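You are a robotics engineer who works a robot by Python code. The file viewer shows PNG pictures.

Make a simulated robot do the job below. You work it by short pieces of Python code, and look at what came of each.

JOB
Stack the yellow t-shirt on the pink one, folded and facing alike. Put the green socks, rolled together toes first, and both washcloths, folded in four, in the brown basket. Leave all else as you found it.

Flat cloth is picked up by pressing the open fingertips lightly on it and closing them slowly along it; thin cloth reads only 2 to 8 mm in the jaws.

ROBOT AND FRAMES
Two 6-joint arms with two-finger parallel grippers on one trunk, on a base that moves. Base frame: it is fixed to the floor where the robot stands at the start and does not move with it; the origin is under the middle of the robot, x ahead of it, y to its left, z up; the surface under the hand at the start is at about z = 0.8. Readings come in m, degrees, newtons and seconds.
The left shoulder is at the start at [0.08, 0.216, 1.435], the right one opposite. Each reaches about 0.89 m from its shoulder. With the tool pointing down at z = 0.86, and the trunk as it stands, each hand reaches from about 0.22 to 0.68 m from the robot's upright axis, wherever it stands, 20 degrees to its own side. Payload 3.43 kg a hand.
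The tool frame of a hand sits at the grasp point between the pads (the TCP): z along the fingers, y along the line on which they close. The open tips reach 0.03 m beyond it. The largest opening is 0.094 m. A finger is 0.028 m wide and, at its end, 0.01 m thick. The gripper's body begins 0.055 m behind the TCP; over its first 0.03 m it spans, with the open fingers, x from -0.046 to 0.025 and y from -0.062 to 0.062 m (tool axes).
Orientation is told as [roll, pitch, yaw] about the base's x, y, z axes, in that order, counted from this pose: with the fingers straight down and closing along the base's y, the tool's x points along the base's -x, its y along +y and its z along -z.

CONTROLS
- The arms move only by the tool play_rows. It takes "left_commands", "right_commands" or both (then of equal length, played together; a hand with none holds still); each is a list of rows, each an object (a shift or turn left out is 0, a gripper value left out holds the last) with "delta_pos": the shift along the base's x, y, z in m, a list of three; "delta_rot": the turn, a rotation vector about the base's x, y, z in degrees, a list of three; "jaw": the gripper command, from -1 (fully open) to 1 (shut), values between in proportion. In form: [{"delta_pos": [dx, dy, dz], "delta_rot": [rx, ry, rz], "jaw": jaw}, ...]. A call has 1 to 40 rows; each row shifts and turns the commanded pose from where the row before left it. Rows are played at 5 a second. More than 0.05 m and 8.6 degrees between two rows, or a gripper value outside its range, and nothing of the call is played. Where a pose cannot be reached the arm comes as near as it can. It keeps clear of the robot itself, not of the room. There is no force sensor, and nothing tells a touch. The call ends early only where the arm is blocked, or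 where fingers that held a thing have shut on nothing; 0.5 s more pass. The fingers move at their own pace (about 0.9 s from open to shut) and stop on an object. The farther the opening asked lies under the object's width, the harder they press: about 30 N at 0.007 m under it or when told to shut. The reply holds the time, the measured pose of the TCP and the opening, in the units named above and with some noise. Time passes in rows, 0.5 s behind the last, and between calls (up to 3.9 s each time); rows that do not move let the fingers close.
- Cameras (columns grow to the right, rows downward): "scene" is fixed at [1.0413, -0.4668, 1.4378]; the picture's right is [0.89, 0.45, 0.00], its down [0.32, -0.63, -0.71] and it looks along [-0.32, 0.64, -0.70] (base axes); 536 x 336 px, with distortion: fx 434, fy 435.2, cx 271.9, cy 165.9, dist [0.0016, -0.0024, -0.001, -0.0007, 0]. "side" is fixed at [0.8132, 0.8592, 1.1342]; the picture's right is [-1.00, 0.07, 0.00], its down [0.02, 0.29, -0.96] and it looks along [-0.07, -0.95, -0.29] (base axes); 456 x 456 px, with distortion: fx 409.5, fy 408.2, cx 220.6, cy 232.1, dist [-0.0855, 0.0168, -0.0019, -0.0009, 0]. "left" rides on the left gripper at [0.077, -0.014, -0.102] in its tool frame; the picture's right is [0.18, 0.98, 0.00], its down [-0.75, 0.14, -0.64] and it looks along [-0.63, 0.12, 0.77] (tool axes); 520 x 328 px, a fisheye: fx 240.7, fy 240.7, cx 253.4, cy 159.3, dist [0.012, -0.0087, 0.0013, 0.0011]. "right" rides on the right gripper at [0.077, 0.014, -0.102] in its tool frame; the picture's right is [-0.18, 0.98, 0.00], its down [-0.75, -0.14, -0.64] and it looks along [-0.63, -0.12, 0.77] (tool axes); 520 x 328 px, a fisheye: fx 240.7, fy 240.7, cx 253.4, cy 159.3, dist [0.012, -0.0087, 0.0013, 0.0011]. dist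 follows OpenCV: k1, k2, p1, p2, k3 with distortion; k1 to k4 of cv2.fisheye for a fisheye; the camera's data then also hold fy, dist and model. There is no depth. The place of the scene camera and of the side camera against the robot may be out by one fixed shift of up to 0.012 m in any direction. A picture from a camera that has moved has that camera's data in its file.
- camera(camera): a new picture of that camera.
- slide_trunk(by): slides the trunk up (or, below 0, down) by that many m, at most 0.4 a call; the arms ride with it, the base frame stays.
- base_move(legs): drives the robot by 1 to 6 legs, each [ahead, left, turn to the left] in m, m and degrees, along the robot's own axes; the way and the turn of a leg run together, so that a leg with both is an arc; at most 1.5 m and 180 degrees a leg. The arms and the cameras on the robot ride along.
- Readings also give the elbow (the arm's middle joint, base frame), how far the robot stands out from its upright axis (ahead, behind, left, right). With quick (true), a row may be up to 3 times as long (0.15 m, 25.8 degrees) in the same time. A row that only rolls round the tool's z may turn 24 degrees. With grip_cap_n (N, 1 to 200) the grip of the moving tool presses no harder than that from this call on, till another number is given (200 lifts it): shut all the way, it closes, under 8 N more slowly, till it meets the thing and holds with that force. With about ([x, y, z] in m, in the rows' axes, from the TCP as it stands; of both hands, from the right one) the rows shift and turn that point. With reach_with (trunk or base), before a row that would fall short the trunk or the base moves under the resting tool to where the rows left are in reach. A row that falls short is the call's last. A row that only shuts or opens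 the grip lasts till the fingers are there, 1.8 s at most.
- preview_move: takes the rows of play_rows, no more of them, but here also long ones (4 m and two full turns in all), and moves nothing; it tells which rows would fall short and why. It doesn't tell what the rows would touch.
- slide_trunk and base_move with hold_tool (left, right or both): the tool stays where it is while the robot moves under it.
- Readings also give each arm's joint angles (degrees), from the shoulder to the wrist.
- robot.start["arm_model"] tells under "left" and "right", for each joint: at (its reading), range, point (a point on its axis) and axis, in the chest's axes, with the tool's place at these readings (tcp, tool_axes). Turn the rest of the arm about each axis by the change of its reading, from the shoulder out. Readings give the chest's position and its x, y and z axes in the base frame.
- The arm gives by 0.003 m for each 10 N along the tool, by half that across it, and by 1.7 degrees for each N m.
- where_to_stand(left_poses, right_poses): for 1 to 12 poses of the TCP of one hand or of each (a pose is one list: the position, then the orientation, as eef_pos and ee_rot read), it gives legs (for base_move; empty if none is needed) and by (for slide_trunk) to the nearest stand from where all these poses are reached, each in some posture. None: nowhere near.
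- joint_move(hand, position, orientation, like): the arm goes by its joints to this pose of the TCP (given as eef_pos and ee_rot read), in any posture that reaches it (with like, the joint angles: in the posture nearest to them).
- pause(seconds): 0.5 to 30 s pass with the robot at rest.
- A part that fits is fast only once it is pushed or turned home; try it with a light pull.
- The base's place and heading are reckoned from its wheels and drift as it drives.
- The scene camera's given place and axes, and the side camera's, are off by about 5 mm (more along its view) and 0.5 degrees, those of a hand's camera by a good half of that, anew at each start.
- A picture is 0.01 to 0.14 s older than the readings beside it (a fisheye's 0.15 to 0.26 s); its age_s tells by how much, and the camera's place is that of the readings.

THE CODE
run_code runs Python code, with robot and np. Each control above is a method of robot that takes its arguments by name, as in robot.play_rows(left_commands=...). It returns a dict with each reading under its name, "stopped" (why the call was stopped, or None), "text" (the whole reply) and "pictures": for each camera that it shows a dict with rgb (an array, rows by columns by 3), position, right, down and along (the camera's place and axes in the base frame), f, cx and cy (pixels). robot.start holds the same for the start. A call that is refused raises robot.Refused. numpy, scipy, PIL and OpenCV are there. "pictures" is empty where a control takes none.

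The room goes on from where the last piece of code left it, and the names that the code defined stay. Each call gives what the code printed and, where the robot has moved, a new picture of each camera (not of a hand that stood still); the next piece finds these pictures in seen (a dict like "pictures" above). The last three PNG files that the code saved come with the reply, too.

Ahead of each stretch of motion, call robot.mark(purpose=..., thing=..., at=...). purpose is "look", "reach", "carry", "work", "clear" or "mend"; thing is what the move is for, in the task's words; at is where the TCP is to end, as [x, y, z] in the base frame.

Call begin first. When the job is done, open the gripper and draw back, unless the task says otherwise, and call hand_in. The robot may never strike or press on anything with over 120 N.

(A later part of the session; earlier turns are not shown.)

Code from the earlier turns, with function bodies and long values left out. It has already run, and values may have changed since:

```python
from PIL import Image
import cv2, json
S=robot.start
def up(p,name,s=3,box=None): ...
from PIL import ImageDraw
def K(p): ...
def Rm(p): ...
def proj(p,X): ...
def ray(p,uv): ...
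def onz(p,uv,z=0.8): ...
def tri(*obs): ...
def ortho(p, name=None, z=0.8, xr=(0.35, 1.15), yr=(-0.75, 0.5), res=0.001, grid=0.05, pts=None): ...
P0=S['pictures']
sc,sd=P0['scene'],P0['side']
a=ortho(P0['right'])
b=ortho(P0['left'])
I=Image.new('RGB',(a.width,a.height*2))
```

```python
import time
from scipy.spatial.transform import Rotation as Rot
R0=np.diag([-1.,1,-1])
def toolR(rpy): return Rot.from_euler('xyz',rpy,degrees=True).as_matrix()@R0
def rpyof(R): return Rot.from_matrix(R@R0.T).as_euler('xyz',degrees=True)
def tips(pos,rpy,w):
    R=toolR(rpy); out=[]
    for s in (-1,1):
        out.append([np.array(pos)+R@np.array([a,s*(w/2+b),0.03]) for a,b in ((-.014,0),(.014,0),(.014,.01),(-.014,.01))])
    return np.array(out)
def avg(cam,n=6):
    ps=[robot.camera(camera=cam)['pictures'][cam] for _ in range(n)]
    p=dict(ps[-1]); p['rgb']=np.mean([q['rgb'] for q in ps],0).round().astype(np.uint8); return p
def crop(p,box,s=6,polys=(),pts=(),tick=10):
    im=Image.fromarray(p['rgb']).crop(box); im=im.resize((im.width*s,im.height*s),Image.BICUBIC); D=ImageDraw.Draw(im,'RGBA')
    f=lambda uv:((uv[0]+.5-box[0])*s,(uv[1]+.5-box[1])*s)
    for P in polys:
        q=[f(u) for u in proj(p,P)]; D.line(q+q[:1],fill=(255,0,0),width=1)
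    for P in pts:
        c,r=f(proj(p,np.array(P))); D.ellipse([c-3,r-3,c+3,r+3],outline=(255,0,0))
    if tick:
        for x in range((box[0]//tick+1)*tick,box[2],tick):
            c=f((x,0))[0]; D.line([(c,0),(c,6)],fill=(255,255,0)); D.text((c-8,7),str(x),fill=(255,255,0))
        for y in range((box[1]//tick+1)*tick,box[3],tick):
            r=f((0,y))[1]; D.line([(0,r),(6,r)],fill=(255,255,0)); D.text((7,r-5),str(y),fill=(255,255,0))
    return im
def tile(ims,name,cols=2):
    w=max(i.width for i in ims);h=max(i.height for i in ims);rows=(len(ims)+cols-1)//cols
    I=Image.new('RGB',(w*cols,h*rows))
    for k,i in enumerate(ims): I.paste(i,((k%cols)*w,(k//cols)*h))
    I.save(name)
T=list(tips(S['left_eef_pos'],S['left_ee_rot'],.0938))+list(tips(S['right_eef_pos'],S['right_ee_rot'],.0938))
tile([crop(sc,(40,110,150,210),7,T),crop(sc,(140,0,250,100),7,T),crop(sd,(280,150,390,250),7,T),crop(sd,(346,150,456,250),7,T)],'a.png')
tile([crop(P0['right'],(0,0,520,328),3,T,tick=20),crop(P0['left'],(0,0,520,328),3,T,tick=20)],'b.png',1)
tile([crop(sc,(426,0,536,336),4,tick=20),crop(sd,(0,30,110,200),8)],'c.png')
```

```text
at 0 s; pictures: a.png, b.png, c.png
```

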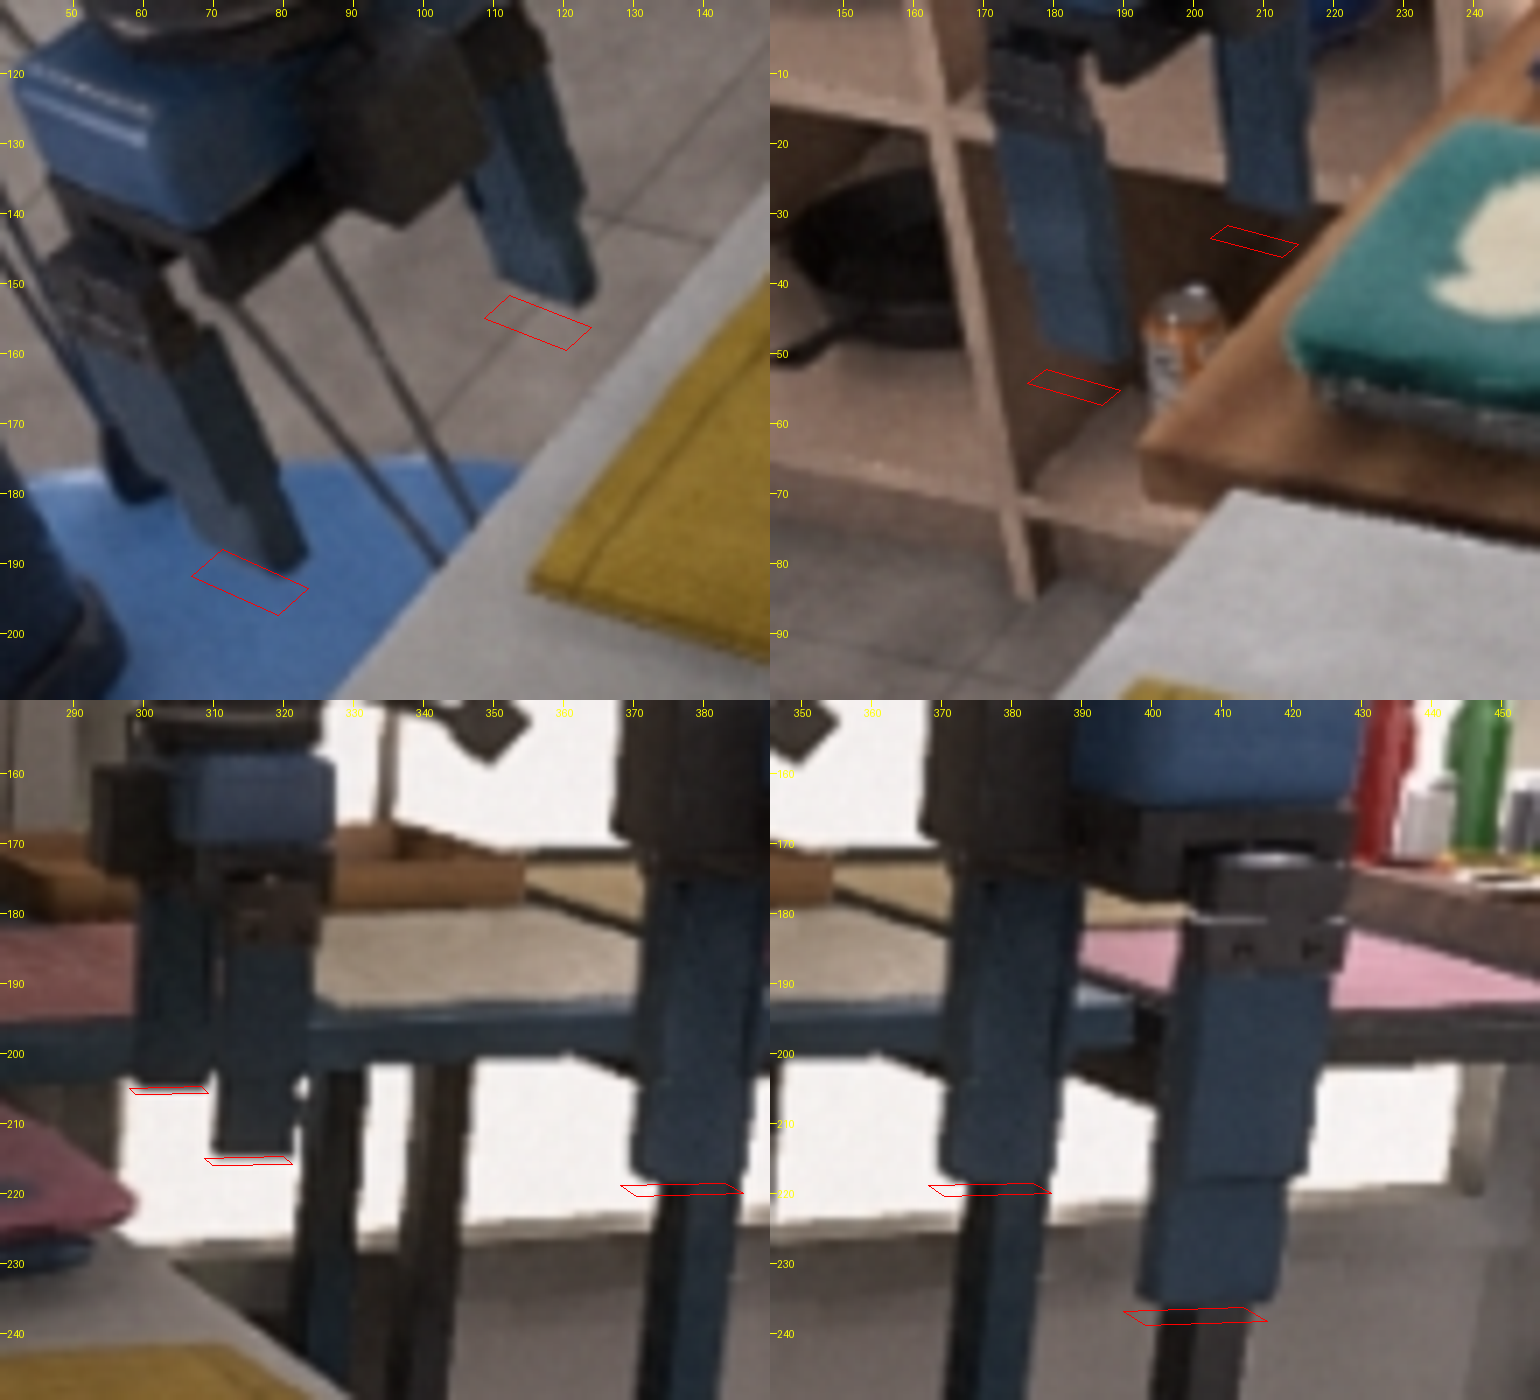

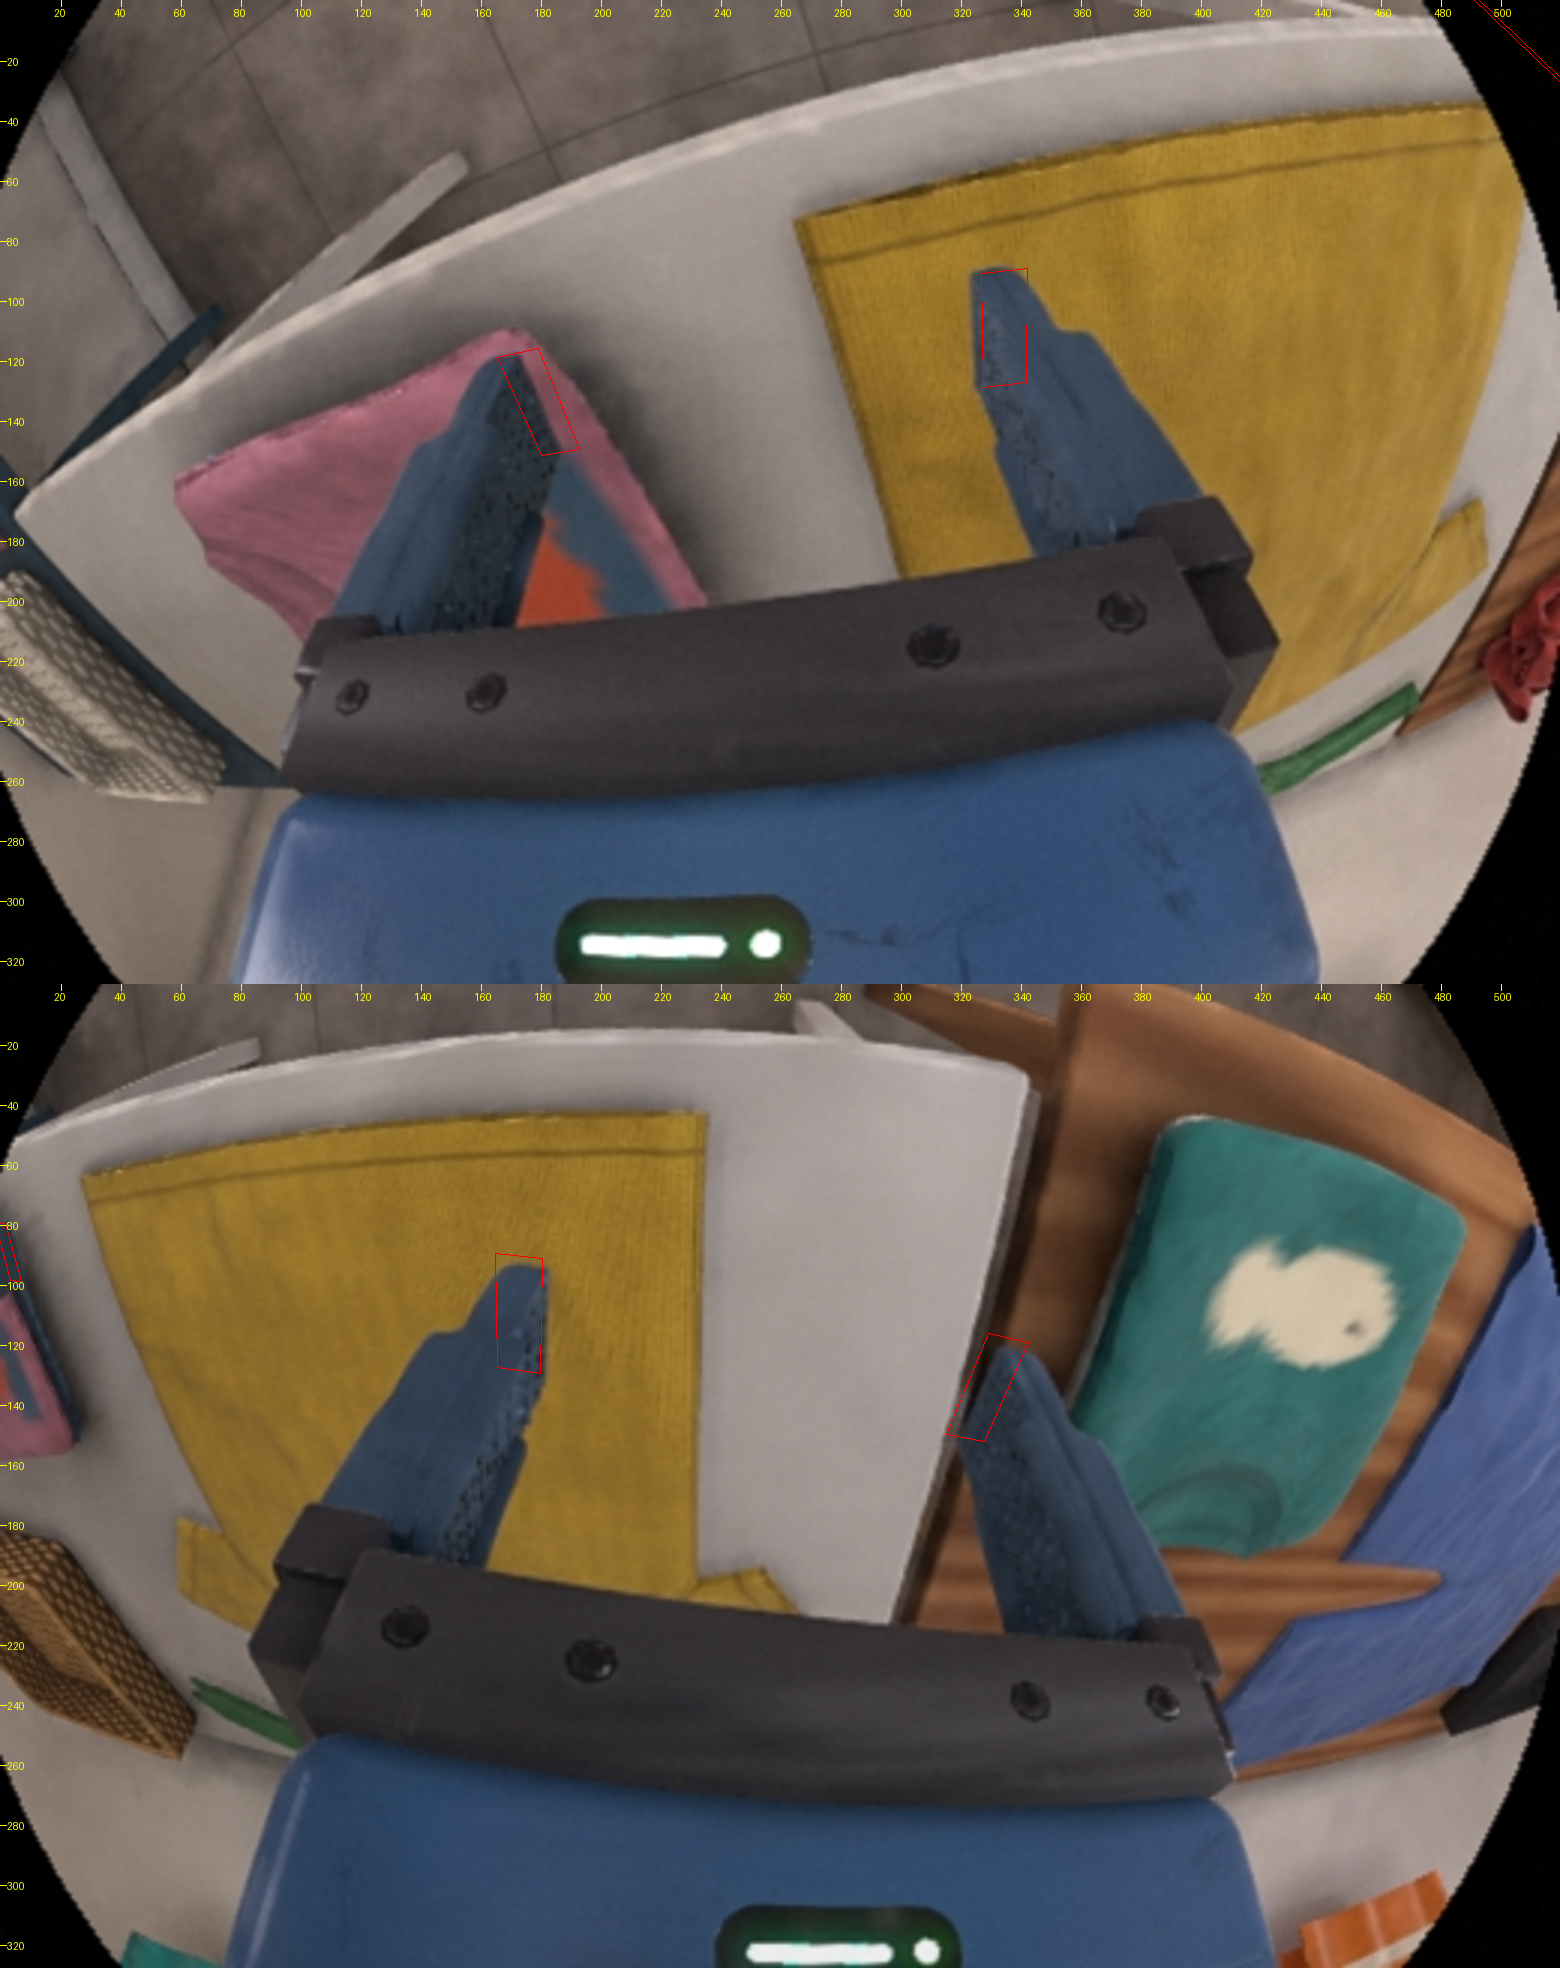

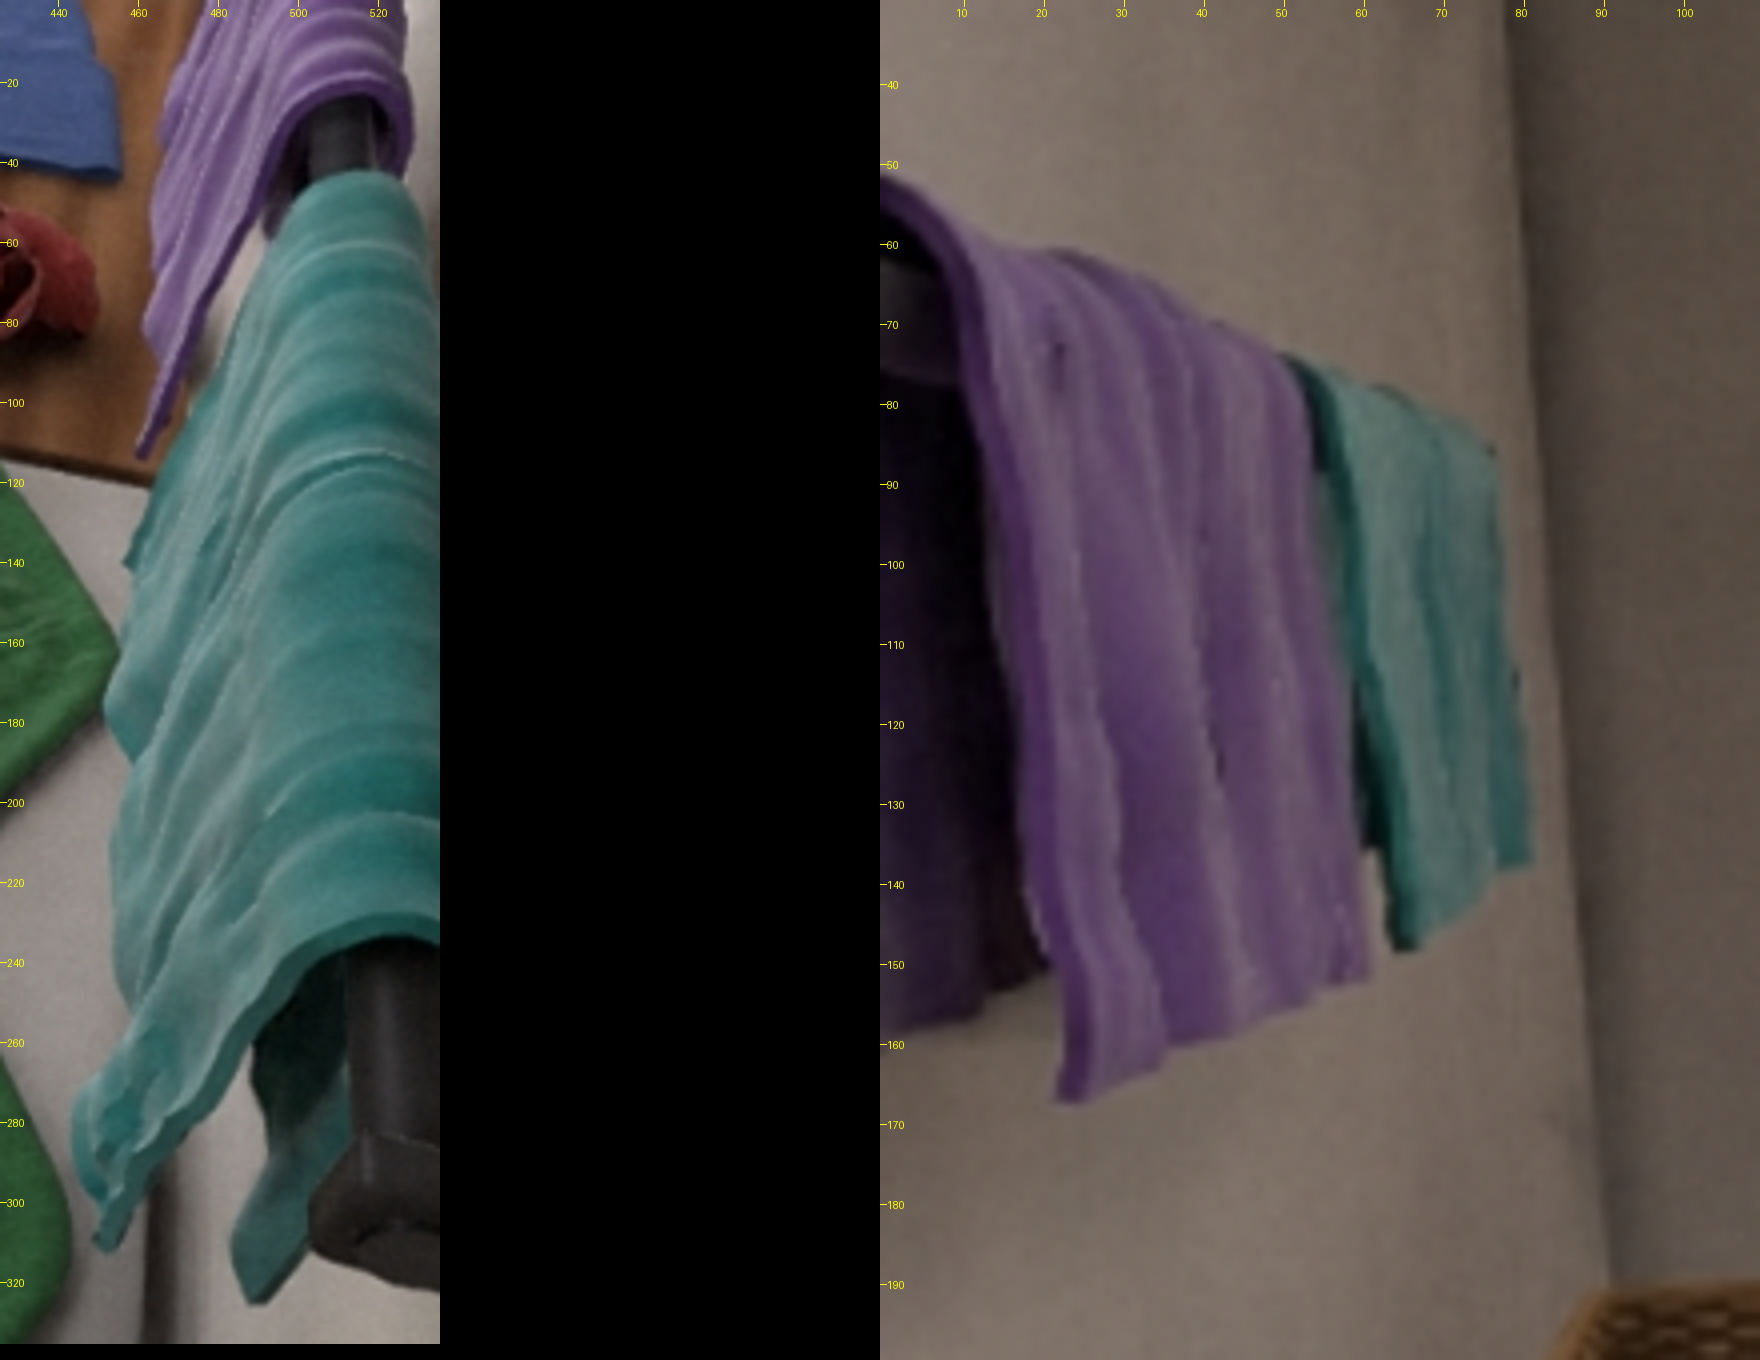

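```python
from scipy.optimize import least_squares
def s3(a): return (np.array(a,float)+.5)/3-.5
CORR={k:np.zeros(6) for k in P0}
def fix(p,k,c=None):
    c=CORR[k] if c is None else c
    q=dict(p); R=Rm(p); U,_,Vt=np.linalg.svd(R); R=U@Vt
    q['position']=np.array(p['position'])+R.T@c[:3]
    R2=Rot.from_rotvec(c[3:]).as_matrix()@R
    q['right'],q['down'],q['along']=R2; return q
Tc=[t.mean(0) for t in T] # L-,L+,R-,R+
known=[]
for k,i,o in [('scene',2,(.3,-5.2)),('scene',3,(1.3,-5.6)),('scene',0,(2.2,-5.6)),('scene',1,(2.3,-5.6)),('side',2,(.3,-1.2)),('side',3,(.5,-1.3)),('side',0,(.7,-2.3)),('side',1,(1.5,-3.2)),('right',2,(-4.5,1)),('right',3,(-3.5,-.7)),('left',0,(2,3)),('left',1,(3,4))]:
    known.append((k,Tc[i],proj(P0[k],Tc[i])+o))
free={
'hemR':dict(scene=(115.3,192.7),side=s3((937,727)),right=s3((795,221)),left=s3((82,1178-984))),
'hemL':dict(scene=s3((578,293)),side=s3((1148,897)),left=s3((708,1114-984))),
'collarR':dict(scene=s3((1075,637)),side=s3((390,818))),
'collarL':dict(scene=s3((1105,522)),side=s3((383,884))),
'slvRout':dict(scene=s3((793,866)),side=s3((520,715)),left=s3((178,1588-984))),
'slvRin':dict(scene=s3((677,735)),side=s3((635,727)),left=s3((179,1519-984))),
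'slvLin':dict(scene=s3((888,322)),side=s3((772,968)),left=s3((763,1569-984)),right=s3((1478,500))),
'slvLout':dict(scene=s3((1015,305)),side=s3((615,1050)),right=s3((1487,565))),
'tabNL':dict(scene=(205.5,69.3),left=s3((1028,1072-984))),
'tabNR':dict(side=s3((787,599)),right=s3((14,514))),
'purpR':dict(scene=(461,114),side=(60.5,152)),
'tealR':dict(scene=(452,311),side=(81,137.5)),
'tealL':dict(scene=(457,140),side=(65.5,148)),
'sockAtoe':dict(scene=s3((1151,611)),side=s3((323,845))),
'sockBcuff':dict(scene=s3((1124,681)),side=s3((336,800))),
'basketNL':dict(side=s3((543,670)),left=s3((182,1759-984))),
}
free['basketNL']=dict(side=s3((243,688)),left=s3((196,1727-984)))
del free['basketNL']
names=list(free); cams=list(P0)
X0=np.array([tri(*[(P0[k],uv) for k,uv in free[n].items()])[0] for n in names])
def res(x):
    C={k:x[6*i:6*i+6] for i,k in enumerate(cams)}; Q={k:fix(P0[k],k,C[k]) for k in cams}; X=x[24:].reshape(-1,3); r=[]
    for k,P,uv in known: r+=list((proj(Q[k],P)-uv)/0.8)
    for n,P in zip(names,X):
        for k,uv in free[n].items(): r+=list((proj(Q[k],P)-uv)/1.2)
    for k in cams:
        h=k in('left','right'); r+=list(C[k][:3]/(0.002 if h else 0.008))+list(C[k][3:]/np.radians(.3 if h else .5))
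    z=dict(zip(names,X[:,2]))
    r+=[(z['hemR']-z['hemL'])/.001,(z['tabNL']-z['tabNR'])/.001,(z['hemR']-z['tabNL']-.003)/.002,(z['collarR']-z['hemR'])/.003,(z['collarL']-z['hemR'])/.003]
    return np.array(r)
o=least_squares(res,np.r_[np.zeros(24),X0.ravel()],loss='soft_l1')
for i,k in enumerate(cams): CORR[k]=o.x[6*i:6*i+6]; print(k,CORR[k][:3].round(4),np.degrees(CORR[k][3:]).round(2))
for n,P in zip(names,o.x[24:].reshape(-1,3)): print(n,P.round(4))
print(np.abs(res(o.x)).round(1))
```

```text
scene [-0.0061  0.0077  0.0092] [ 0.15 -0.    0.  ]
right [ 0.0016 -0.0002  0.0008] [-0.04 -0.37 -0.4 ]
left [-0.0013 -0.0024  0.0005] [0.06 0.11 0.4 ]
side [0.0024 0.006  0.0026] [-0.17  0.21 -0.05]
hemR [ 0.5173 -0.1078  0.8004]
hemL [0.4753 0.2242 0.8003]
collarR [0.9474 0.0599 0.7997]
collarL [0.935  0.1647 0.7991]
slvRout [ 0.8643 -0.1591  0.8021]
slvRin [ 0.7674 -0.1147  0.8032]
slvLin [0.715  0.2919 0.8034]
slvLout [0.798  0.3613 0.8023]
tabNL [0.4306 0.3406 0.7976]
tabNR [ 0.5536 -0.6301  0.7977]
purpR [1.0552 0.0786 1.0517]
tealR [ 1.097  -0.2296  1.058 ]
tealL [1.0607 0.0189 1.053 ]
sockAtoe [0.9843 0.1023 0.7986]
sockBcuff [0.9864 0.0368 0.8047]
[1.  0.2 0.2 0.2 0.4 0.4 0.4 0.3 0.7 0.  0.4 0.2 0.3 0.2 0.6 0.3 0.2 0.2
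 0.4 0.3 0.3 0.3 0.4 0.1 0.1 1.1 2.1 0.2 0.6 0.3 0.5 0.3 1.5 0.5 0.3 0.2
 0.5 0.2 0.5 0.2 0.7 0.1 0.2 0.1 0.2 0.2 0.8 0.2 0.  0.2 0.9 1.3 0.2 0.1
 0.2 0.3 0.  0.2 0.4 0.5 0.3 0.  0.  0.3 0.5 0.3 0.6 0.3 0.7 0.1 0.1 0.6
 0.6 0.4 0.2 0.2 0.3 0.2 0.  0.3 0.1 0.  0.1 0.  0.2 0.  0.7 0.1 0.5 0.1
 0.9 0.2 0.1 0.  0.1 0.  0.1 0.  0.2 0.  0.8 1.  1.1 0.3 0.  0.  0.8 0.1
 0.4 0.1 1.2 1.3 0.6 1.2 0.2 0.2 0.4 1.3 0.3 0.8 0.3 0.3 0.4 0.1 0.  0.
 0.1 0.2 0.4]
at 0 s; pictures: none, as the robot has not moved
```

```python
TH=7.2; ZT=0.798
RT=Rot.from_euler('z',TH,degrees=True).as_matrix()
def W(p): return np.asarray(p,float)@RT.T      # table -> base
def Tb(p): return np.asarray(p,float)@RT       # base -> table
def orthoT(p,z=ZT+.003,ur=(0.42,1.2),vr=(-0.72,0.35),res=0.001,grid=0.05,pts=None,polys=None):
    us=np.arange(ur[1],ur[0],-res); vs=np.arange(vr[1],vr[0],-res)
    V,U=np.meshgrid(vs,us); P=W(np.stack([U,V,np.full_like(U,z)],-1))
    uv=proj(p,P).astype(np.float32)
    I=Image.fromarray(cv2.remap(p['rgb'],uv[...,0],uv[...,1],cv2.INTER_CUBIC)); D=ImageDraw.Draw(I,'RGBA')
    f=lambda q:((vr[1]-q[1])/res,(ur[1]-q[0])/res)
    if grid:
        for x in np.arange(np.ceil(ur[0]/grid)*grid,ur[1],grid):
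            r=(ur[1]-x)/res; D.line([(0,r),(I.width,r)],fill=(255,255,255,45)); D.text((2,r-11),'%.2f'%x,fill=(0,255,255))
        for y in np.arange(np.ceil(vr[0]/grid)*grid,vr[1],grid):
            c=(vr[1]-y)/res; D.line([(c,0),(c,I.height)],fill=(255,255,255,45)); D.text((c+2,2),'%.2f'%y,fill=(0,255,255))
    for q in (pts or []):
        c,r=f(q); D.ellipse([c-4,r-4,c+4,r+4],outline=(255,0,0))
    for P in (polys or []):
        q=[f(a) for a in P]; D.line(q+q[:1],fill=(255,0,0))
    return I
def cam(k,src=None): return fix((src or seen)[k],k)
for n,P in zip(names,o.x[24:].reshape(-1,3)): print(n,Tb(P).round(4))
F0={k:fix(P0[k],k) for k in P0}
orthoT(F0['scene'],res=.0008).save('a.png')
tile([orthoT(F0[k],z=0.835,ur=(.45,.75),vr=(-.55,-.18),res=.0006) for k in ('scene','side','right','left')],'b.png')
# arm model
AM={h:{k:np.array(v) for k,v in S['arm_model'][h].items()} for h in ('left','right')}
JI=[0,1,3,4,5,6]
def fk(h,q,full=False):
    m=AM[h]; R=np.eye(3); t=np.zeros(3); pts=[];axs=[]
    for j,i in enumerate(JI):
        pts.append(R@m['point'][i]+t); axs.append(R@m['axis'][i])
        Rj=Rot.from_rotvec(m['axis'][i]*np.radians(q[j]-m['at'][i])).as_matrix()
        t=t+R@(m['point'][i]-Rj@m['point'][i]); R=R@Rj
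    p=R@m['tcp']+t; Rt=R@m['tool_axes'].T
    return (p,Rt,np.array(pts),np.array(axs)) if full else (p,Rt)
def ik(h,p,R,q0=None,it=60):
    m=AM[h]; lo=m['range'][JI,0]+1; hi=m['range'][JI,1]-1
    q=np.array(m['at'][JI] if q0 is None else q0,float)
    for _ in range(it):
        c,Rc,pts,axs=fk(h,q,True)
        e=np.r_[p-c,0.3*Rot.from_matrix(R@Rc.T).as_rotvec()]
        if np.linalg.norm(e)<2e-4: break
        J=np.vstack([np.cross(axs,c-pts).T,0.3*axs.T])
        dq=np.degrees(J.T@np.linalg.solve(J@J.T+1e-4*np.eye(6),e))
        dq*=min(1,15/np.abs(dq).max()); q=np.clip(q+dq,lo,hi)
    return q,np.linalg.norm(e)
def Rt(yaw=0,pitch=0,roll=0):
    # tool orientation in table axes: first yaw, then lean (pitch<0: fingers point ahead; roll>0: fingers point left)
    return Rot.from_euler('zyx',[yaw,pitch,roll],degrees=True).as_matrix()@R0
def reach(h,p,R,base,q0=None):
    # base=(u,v,heading in table axes, chest z)
    B=Rot.from_euler('z',base[2],degrees=True).as_matrix(); c=np.array([base[0],base[1],base[3]])
    q,e=ik(h,B.T@(np.array(p)-c),B.T@R,q0); pts=fk(h,q,True)[2]@B.T+c
    return q,e,pts
for cz in (1.435,1.35,1.3,1.25,1.2):
    for z in (.83,.95):
        ok=[round(x,2) for x in np.arange(.1,.9,.02) if reach('left',[x,0.0,z],Rt(),(0,0,0,cz))[1]<1e-3]
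        ok2=[round(x,2) for x in np.arange(.1,.95,.02) if reach('left',[x,0.0,z],Rt(0,-25),(0,0,0,cz))[1]<1e-3]
        print(cz,z,ok[:1],ok[-1:],ok2[:1],ok2[-1:])
```

```text
hemR [ 0.4997 -0.1718  0.8004]
hemL [0.4996 0.1628 0.8003]
collarR [ 0.9474 -0.0593  0.7997]
collarL [0.9483 0.0462 0.7991]
slvRout [ 0.8376 -0.2662  0.8021]
slvRin [ 0.747  -0.21    0.8032]
slvLin [0.7459 0.2    0.8034]
slvLout [0.837  0.2584 0.8023]
tabNL [0.4699 0.284  0.7976]
tabNR [ 0.4702 -0.6945  0.7977]
purpR [ 1.0568 -0.0542  1.0517]
tealR [ 1.0595 -0.3653  1.058 ]
tealL [ 1.0547 -0.1142  1.053 ]
sockAtoe [ 0.9893 -0.0218  0.7986]
sockBcuff [ 0.9832 -0.0871  0.8047]
1.435 0.83 [np.float64(0.1)] [np.float64(0.58)] [np.float64(0.12)] [np.float64(0.66)]
1.435 0.95 [np.float64(0.1)] [np.float64(0.66)] [np.float64(0.12)] [np.float64(0.74)]
1.35 0.83 [np.float64(0.1)] [np.float64(0.64)] [np.float64(0.12)] [np.float64(0.72)]
1.35 0.95 [np.float64(0.56)] [np.float64(0.68)] [np.float64(0.24)] [np.float64(0.78)]
1.3 0.83 [np.float64(0.1)] [np.float64(0.66)] [np.float64(0.12)] [np.float64(0.74)]
1.3 0.95 [np.float64(0.62)] [np.float64(0.7)] [np.float64(0.4)] [np.float64(0.78)]
1.25 0.83 [np.float64(0.54)] [np.float64(0.68)] [np.float64(0.2)] [np.float64(0.76)]
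1.25 0.95 [np.float64(0.66)] [np.float64(0.72)] [np.float64(0.54)] [np.float64(0.8)]
1.2 0.83 [np.float64(0.6)] [np.float64(0.7)] [np.float64(0.32)] [np.float64(0.78)]
1.2 0.95 [np.float64(0.7)] [np.float64(0.72)] [np.float64(0.6)] [np.float64(0.8)]
at 0 s; pictures: a.png, b.png
```

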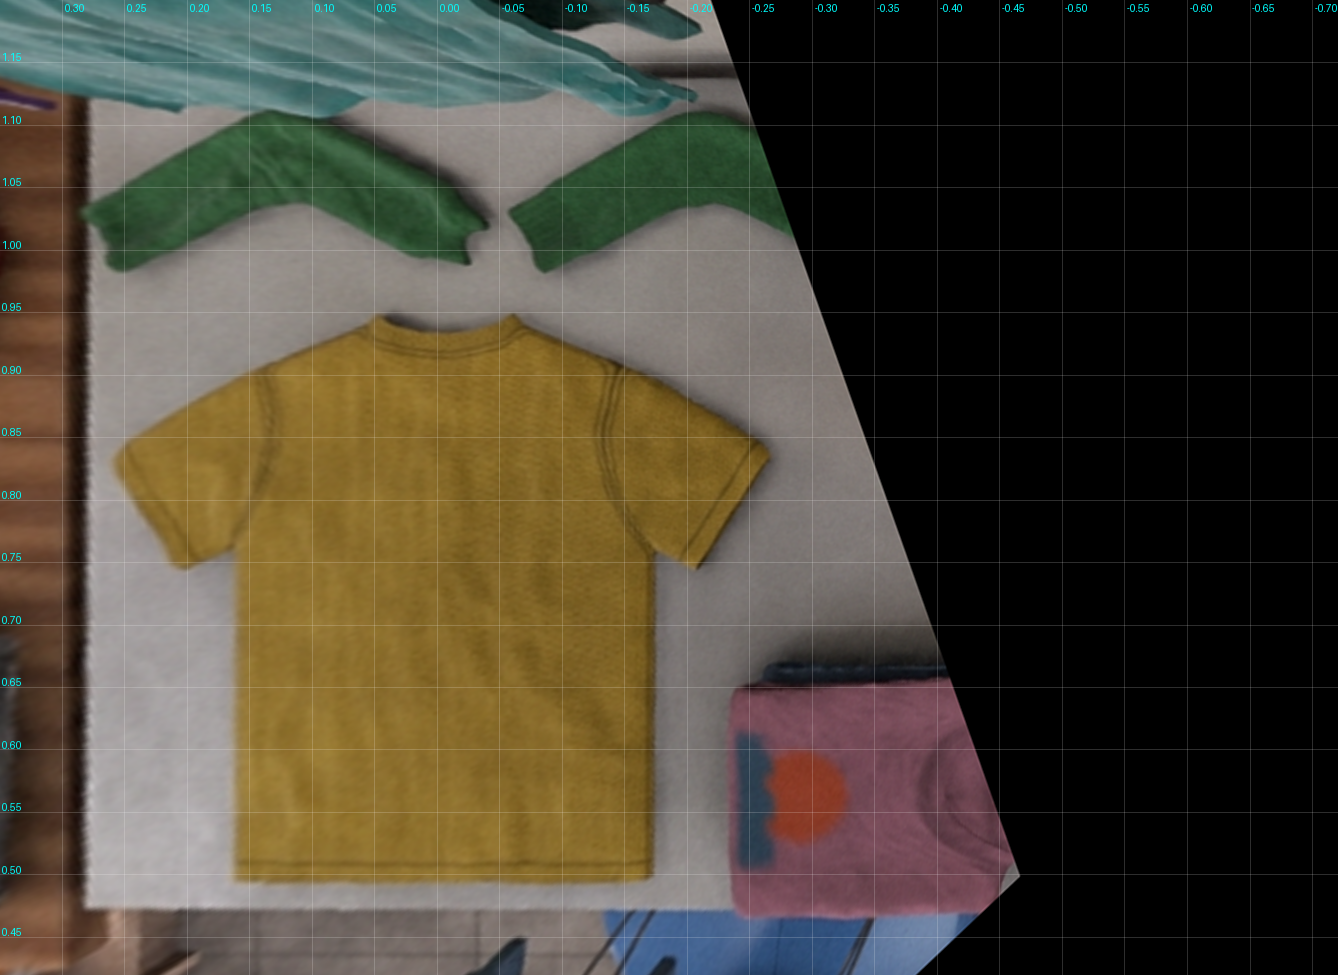

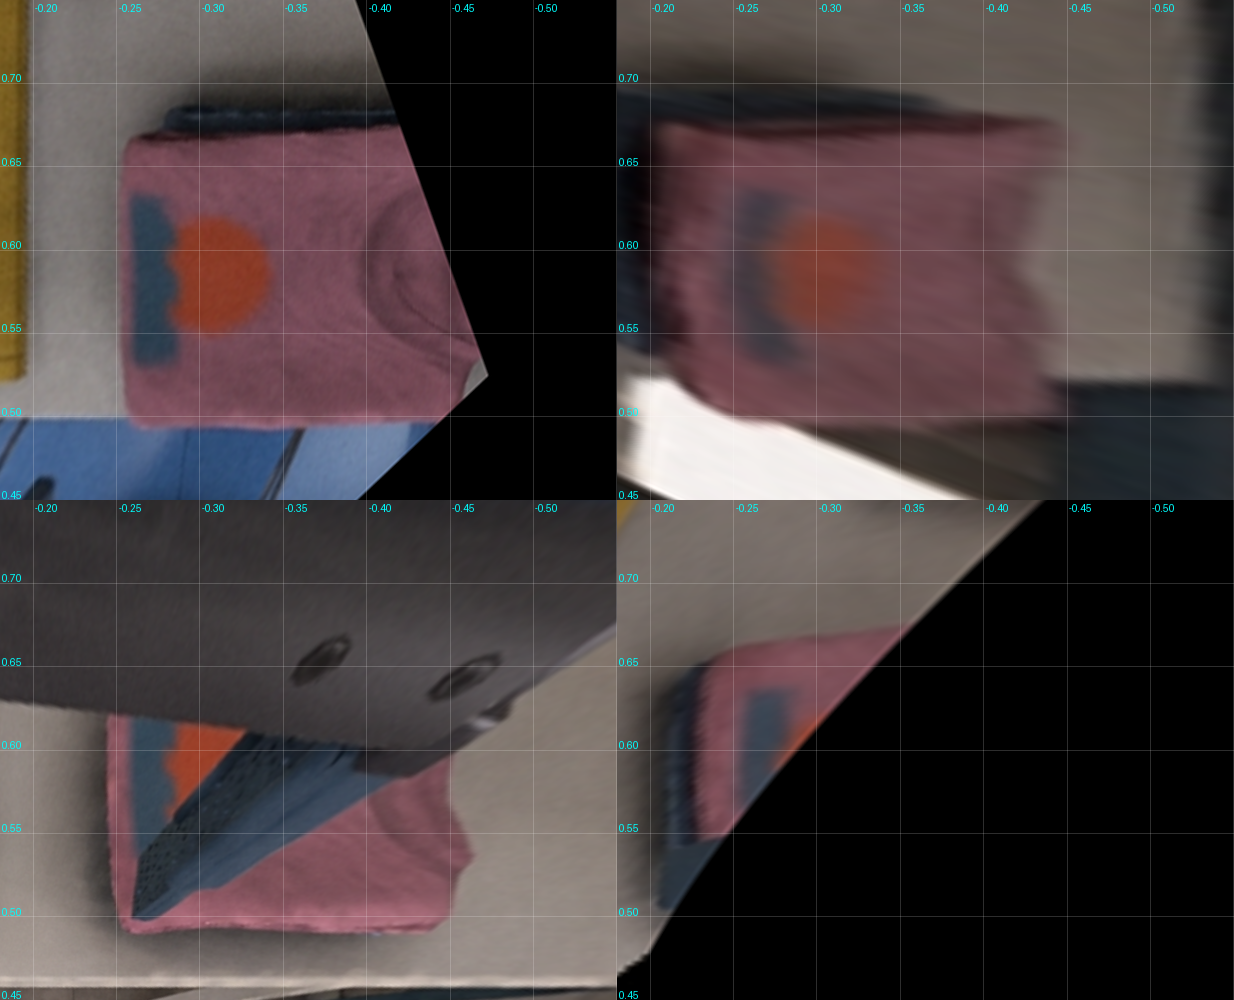

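```python
sc=F0['scene']
for z in (0.1,0.2,0.3,0.4):
    print(z,[onz(sc,uv,z).round(2).tolist() for uv in ((57,203),(35,228),(100,175.5),(45,178))])
rt=F0['right']; lf=F0['left']
for z in (0,0.03):
    print('foot',z,Tb(onz(rt,s3((460,160)),z)).round(2),Tb(onz(rt,s3((280,310)),z)).round(2),Tb(onz(lf,s3((255,1048-984)),z)).round(2),Tb(onz(lf,s3((800,1005-984)),z)).round(2))
print(tri((rt,s3((460,160))),(lf,s3((255,1048-984)))))
for u in (.85,.95,1.05,1.1):
    print(u,robot.where_to_stand(left_poses=[list(W([u,.08,.83]))+[0,0,TH]],right_poses=[list(W([u,-.08,.83]))+[0,0,TH]])['text'])
tile([crop(F0['scene'],(0,60,160,336),5,tick=20),crop(F0['side'],(296,180,456,400),5,tick=20)],'a.png')
```

```text
0.1 [[-0.24, 0.15, 0.1], [-0.22, 0.03, 0.1], [-0.19, 0.35, 0.1], [-0.39, 0.23, 0.1]]
0.2 [[-0.14, 0.11, 0.2], [-0.12, -0.01, 0.2], [-0.1, 0.29, 0.2], [-0.28, 0.18, 0.2]]
0.3 [[-0.05, 0.06, 0.3], [-0.03, -0.05, 0.3], [-0.01, 0.23, 0.3], [-0.17, 0.13, 0.3]]
0.4 [[0.05, 0.01, 0.4], [0.07, -0.09, 0.4], [0.09, 0.16, 0.4], [-0.07, 0.07, 0.4]]
foot 0 [ 0.52 -0.65  0.  ] [ 0.6  -1.11  0.  ] [ 0.52 -0.65  0.  ] [0.51 0.23 0.  ]
foot 0.03 [ 0.51 -0.63  0.03] [ 0.59 -1.08  0.03] [ 0.51 -0.63  0.03] [0.51 0.23 0.03]
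(array([ 0.5928, -0.5762,  0.0036]), [0.0, 0.0])
0.85 legs: [[0.3, -0.075, 0.0], [0.0, 0.0, 15.0]]
by: -0.2
0.95 legs: [[0.3, 0.0, 0.0], [0.0, 0.0, 15.0]]
by: -0.2
1.05 legs: None
by: None
1.1 legs: None
by: None
at 0 s; pictures: scene, side, a.png
```

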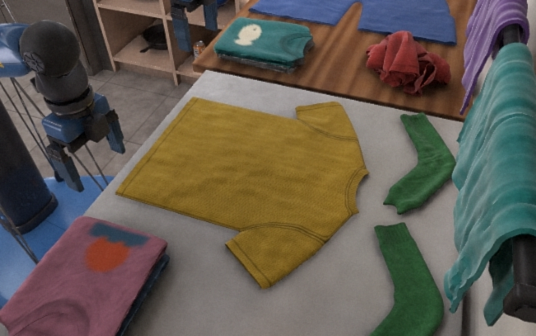

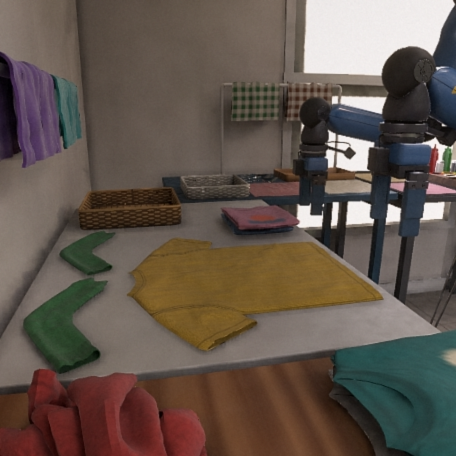

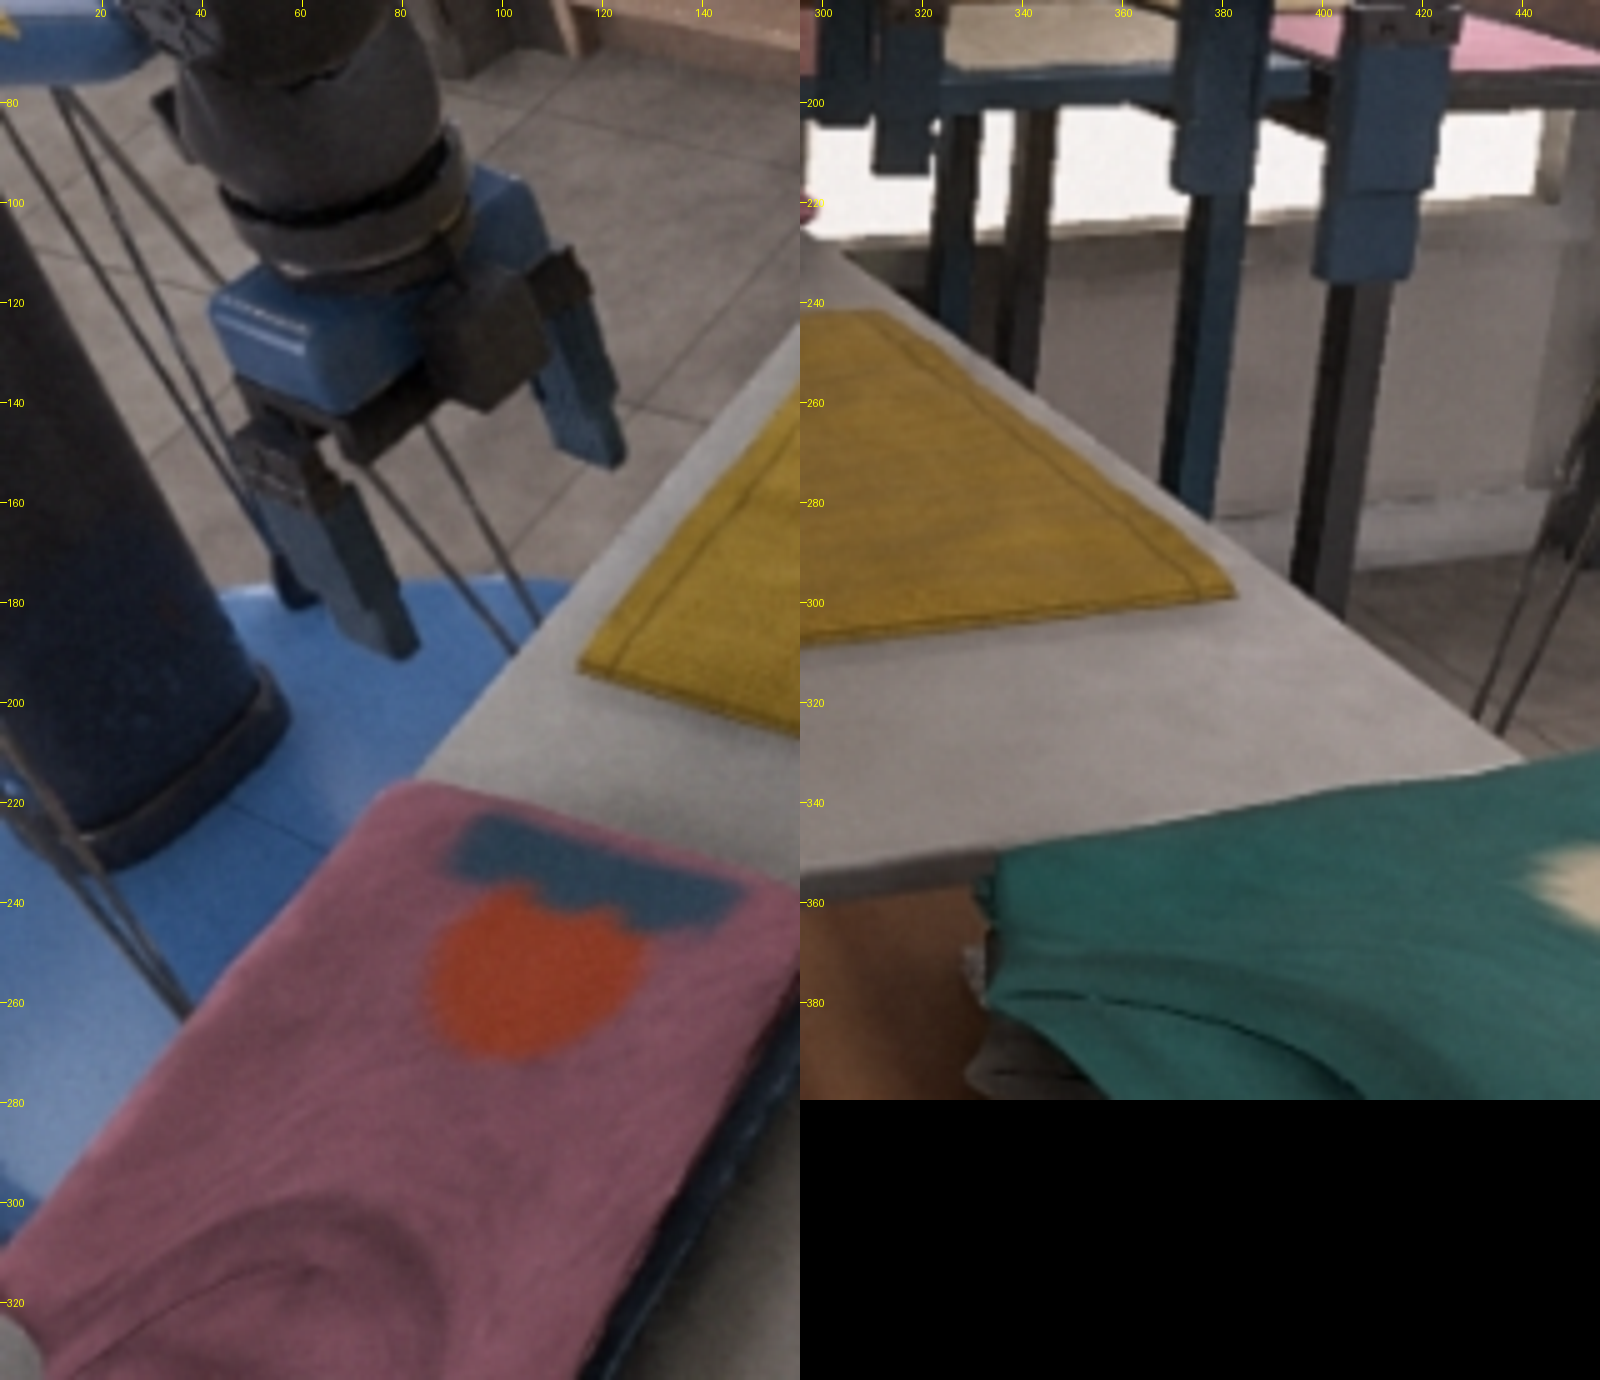

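```python
sd=F0['side']
def plane(p,a,b):
    n=np.cross(ray(p,a),ray(p,b)); n/=np.linalg.norm(n); return n,n@p['position']
def line_at(pl1,pl2,z):
    return np.linalg.solve(np.array([pl1[0],pl2[0],[0,0,1]]),np.array([pl1[1],pl2[1],z])).round(3)
for a,b in [(((12,77),(103,190)),((430,324),(447,275))),(((12,77),(103,190)),((434,327),(455,265))),(((85,164),(108,184)),((434,327),(455,265)))]:
    print([line_at(plane(sc,*a),plane(sd,*b),z).tolist() for z in (.3,.5,.8,1.)])
# both lines in scene, intersect with y planes
for a in [((12,78),(64,172)),((64,172),(103,190)),((85,164),(108,184))]:
    for y in (.15,.2):
        print(a,y,[ (sc['position']+ray(sc,u)*(y-sc['position'][1])/ray(sc,u)[1]).round(2).tolist() for u in a])
for P in ([-1.2,0,.9],[0,-1.3,.9],[1.0,-.2,.9],[1.05,-.2,.9],[1.1,-.2,.9],[1.0,.3,.9],[1.0,.5,.9]):
    print(P,robot.where_to_stand(left_poses=[P+[0,0,0]])['text'].replace('\n',' '))
```

```text
[[0.321, 0.067, 0.3], [0.271, 0.044, 0.5], [0.195, 0.01, 0.8], [0.144, -0.013, 1.0]]
[[0.309, 0.072, 0.3], [0.259, 0.049, 0.5], [0.186, 0.013, 0.8], [0.136, -0.01, 1.0]]
[[0.35, 0.124, 0.3], [0.278, 0.071, 0.5], [0.169, -0.007, 0.8], [0.097, -0.059, 1.0]]
((12, 78), (64, 172)) 0.15 [[-0.11, 0.15, 0.72], [-0.08, 0.15, 0.35]]
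((12, 78), (64, 172)) 0.2 [[-0.21, 0.2, 0.67], [-0.17, 0.2, 0.27]]
((64, 172), (103, 190)) 0.15 [[-0.08, 0.15, 0.35], [0.09, 0.15, 0.35]]
((64, 172), (103, 190)) 0.2 [[-0.17, 0.2, 0.27], [0.02, 0.2, 0.26]]
((85, 164), (108, 184)) 0.15 [[0.05, 0.15, 0.45], [0.13, 0.15, 0.39]]
((85, 164), (108, 184)) 0.2 [[-0.02, 0.2, 0.37], [0.06, 0.2, 0.31]]
[-1.2, 0, 0.9] legs: [[-0.6, -0.3, 0.0], [0.0, 0.0, 60.0]] by: -0.1
[0, -1.3, 0.9] legs: None by: None
[1.0, -0.2, 0.9] legs: [[0.3, -0.15, 0.0], [0.0, 0.0, -60.0]] by: -0.1
[1.05, -0.2, 0.9] legs: [[0.3, -0.225, 0.0], [0.0, 0.0, -60.0]] by: -0.1
[1.1, -0.2, 0.9] legs: [[0.3, -0.075, 0.0], [0.0, 0.0, -60.0]] by: -0.2
[1.0, 0.3, 0.9] legs: [[0.3, 0.0, 0.0], [0.0, 0.0, -30.0]] by: -0.1
[1.0, 0.5, 0.9] legs: [[0.3, 0.0, 0.0], [0.0, 0.0, -15.0]] by: -0.3
at 0 s; pictures: scene, side
```

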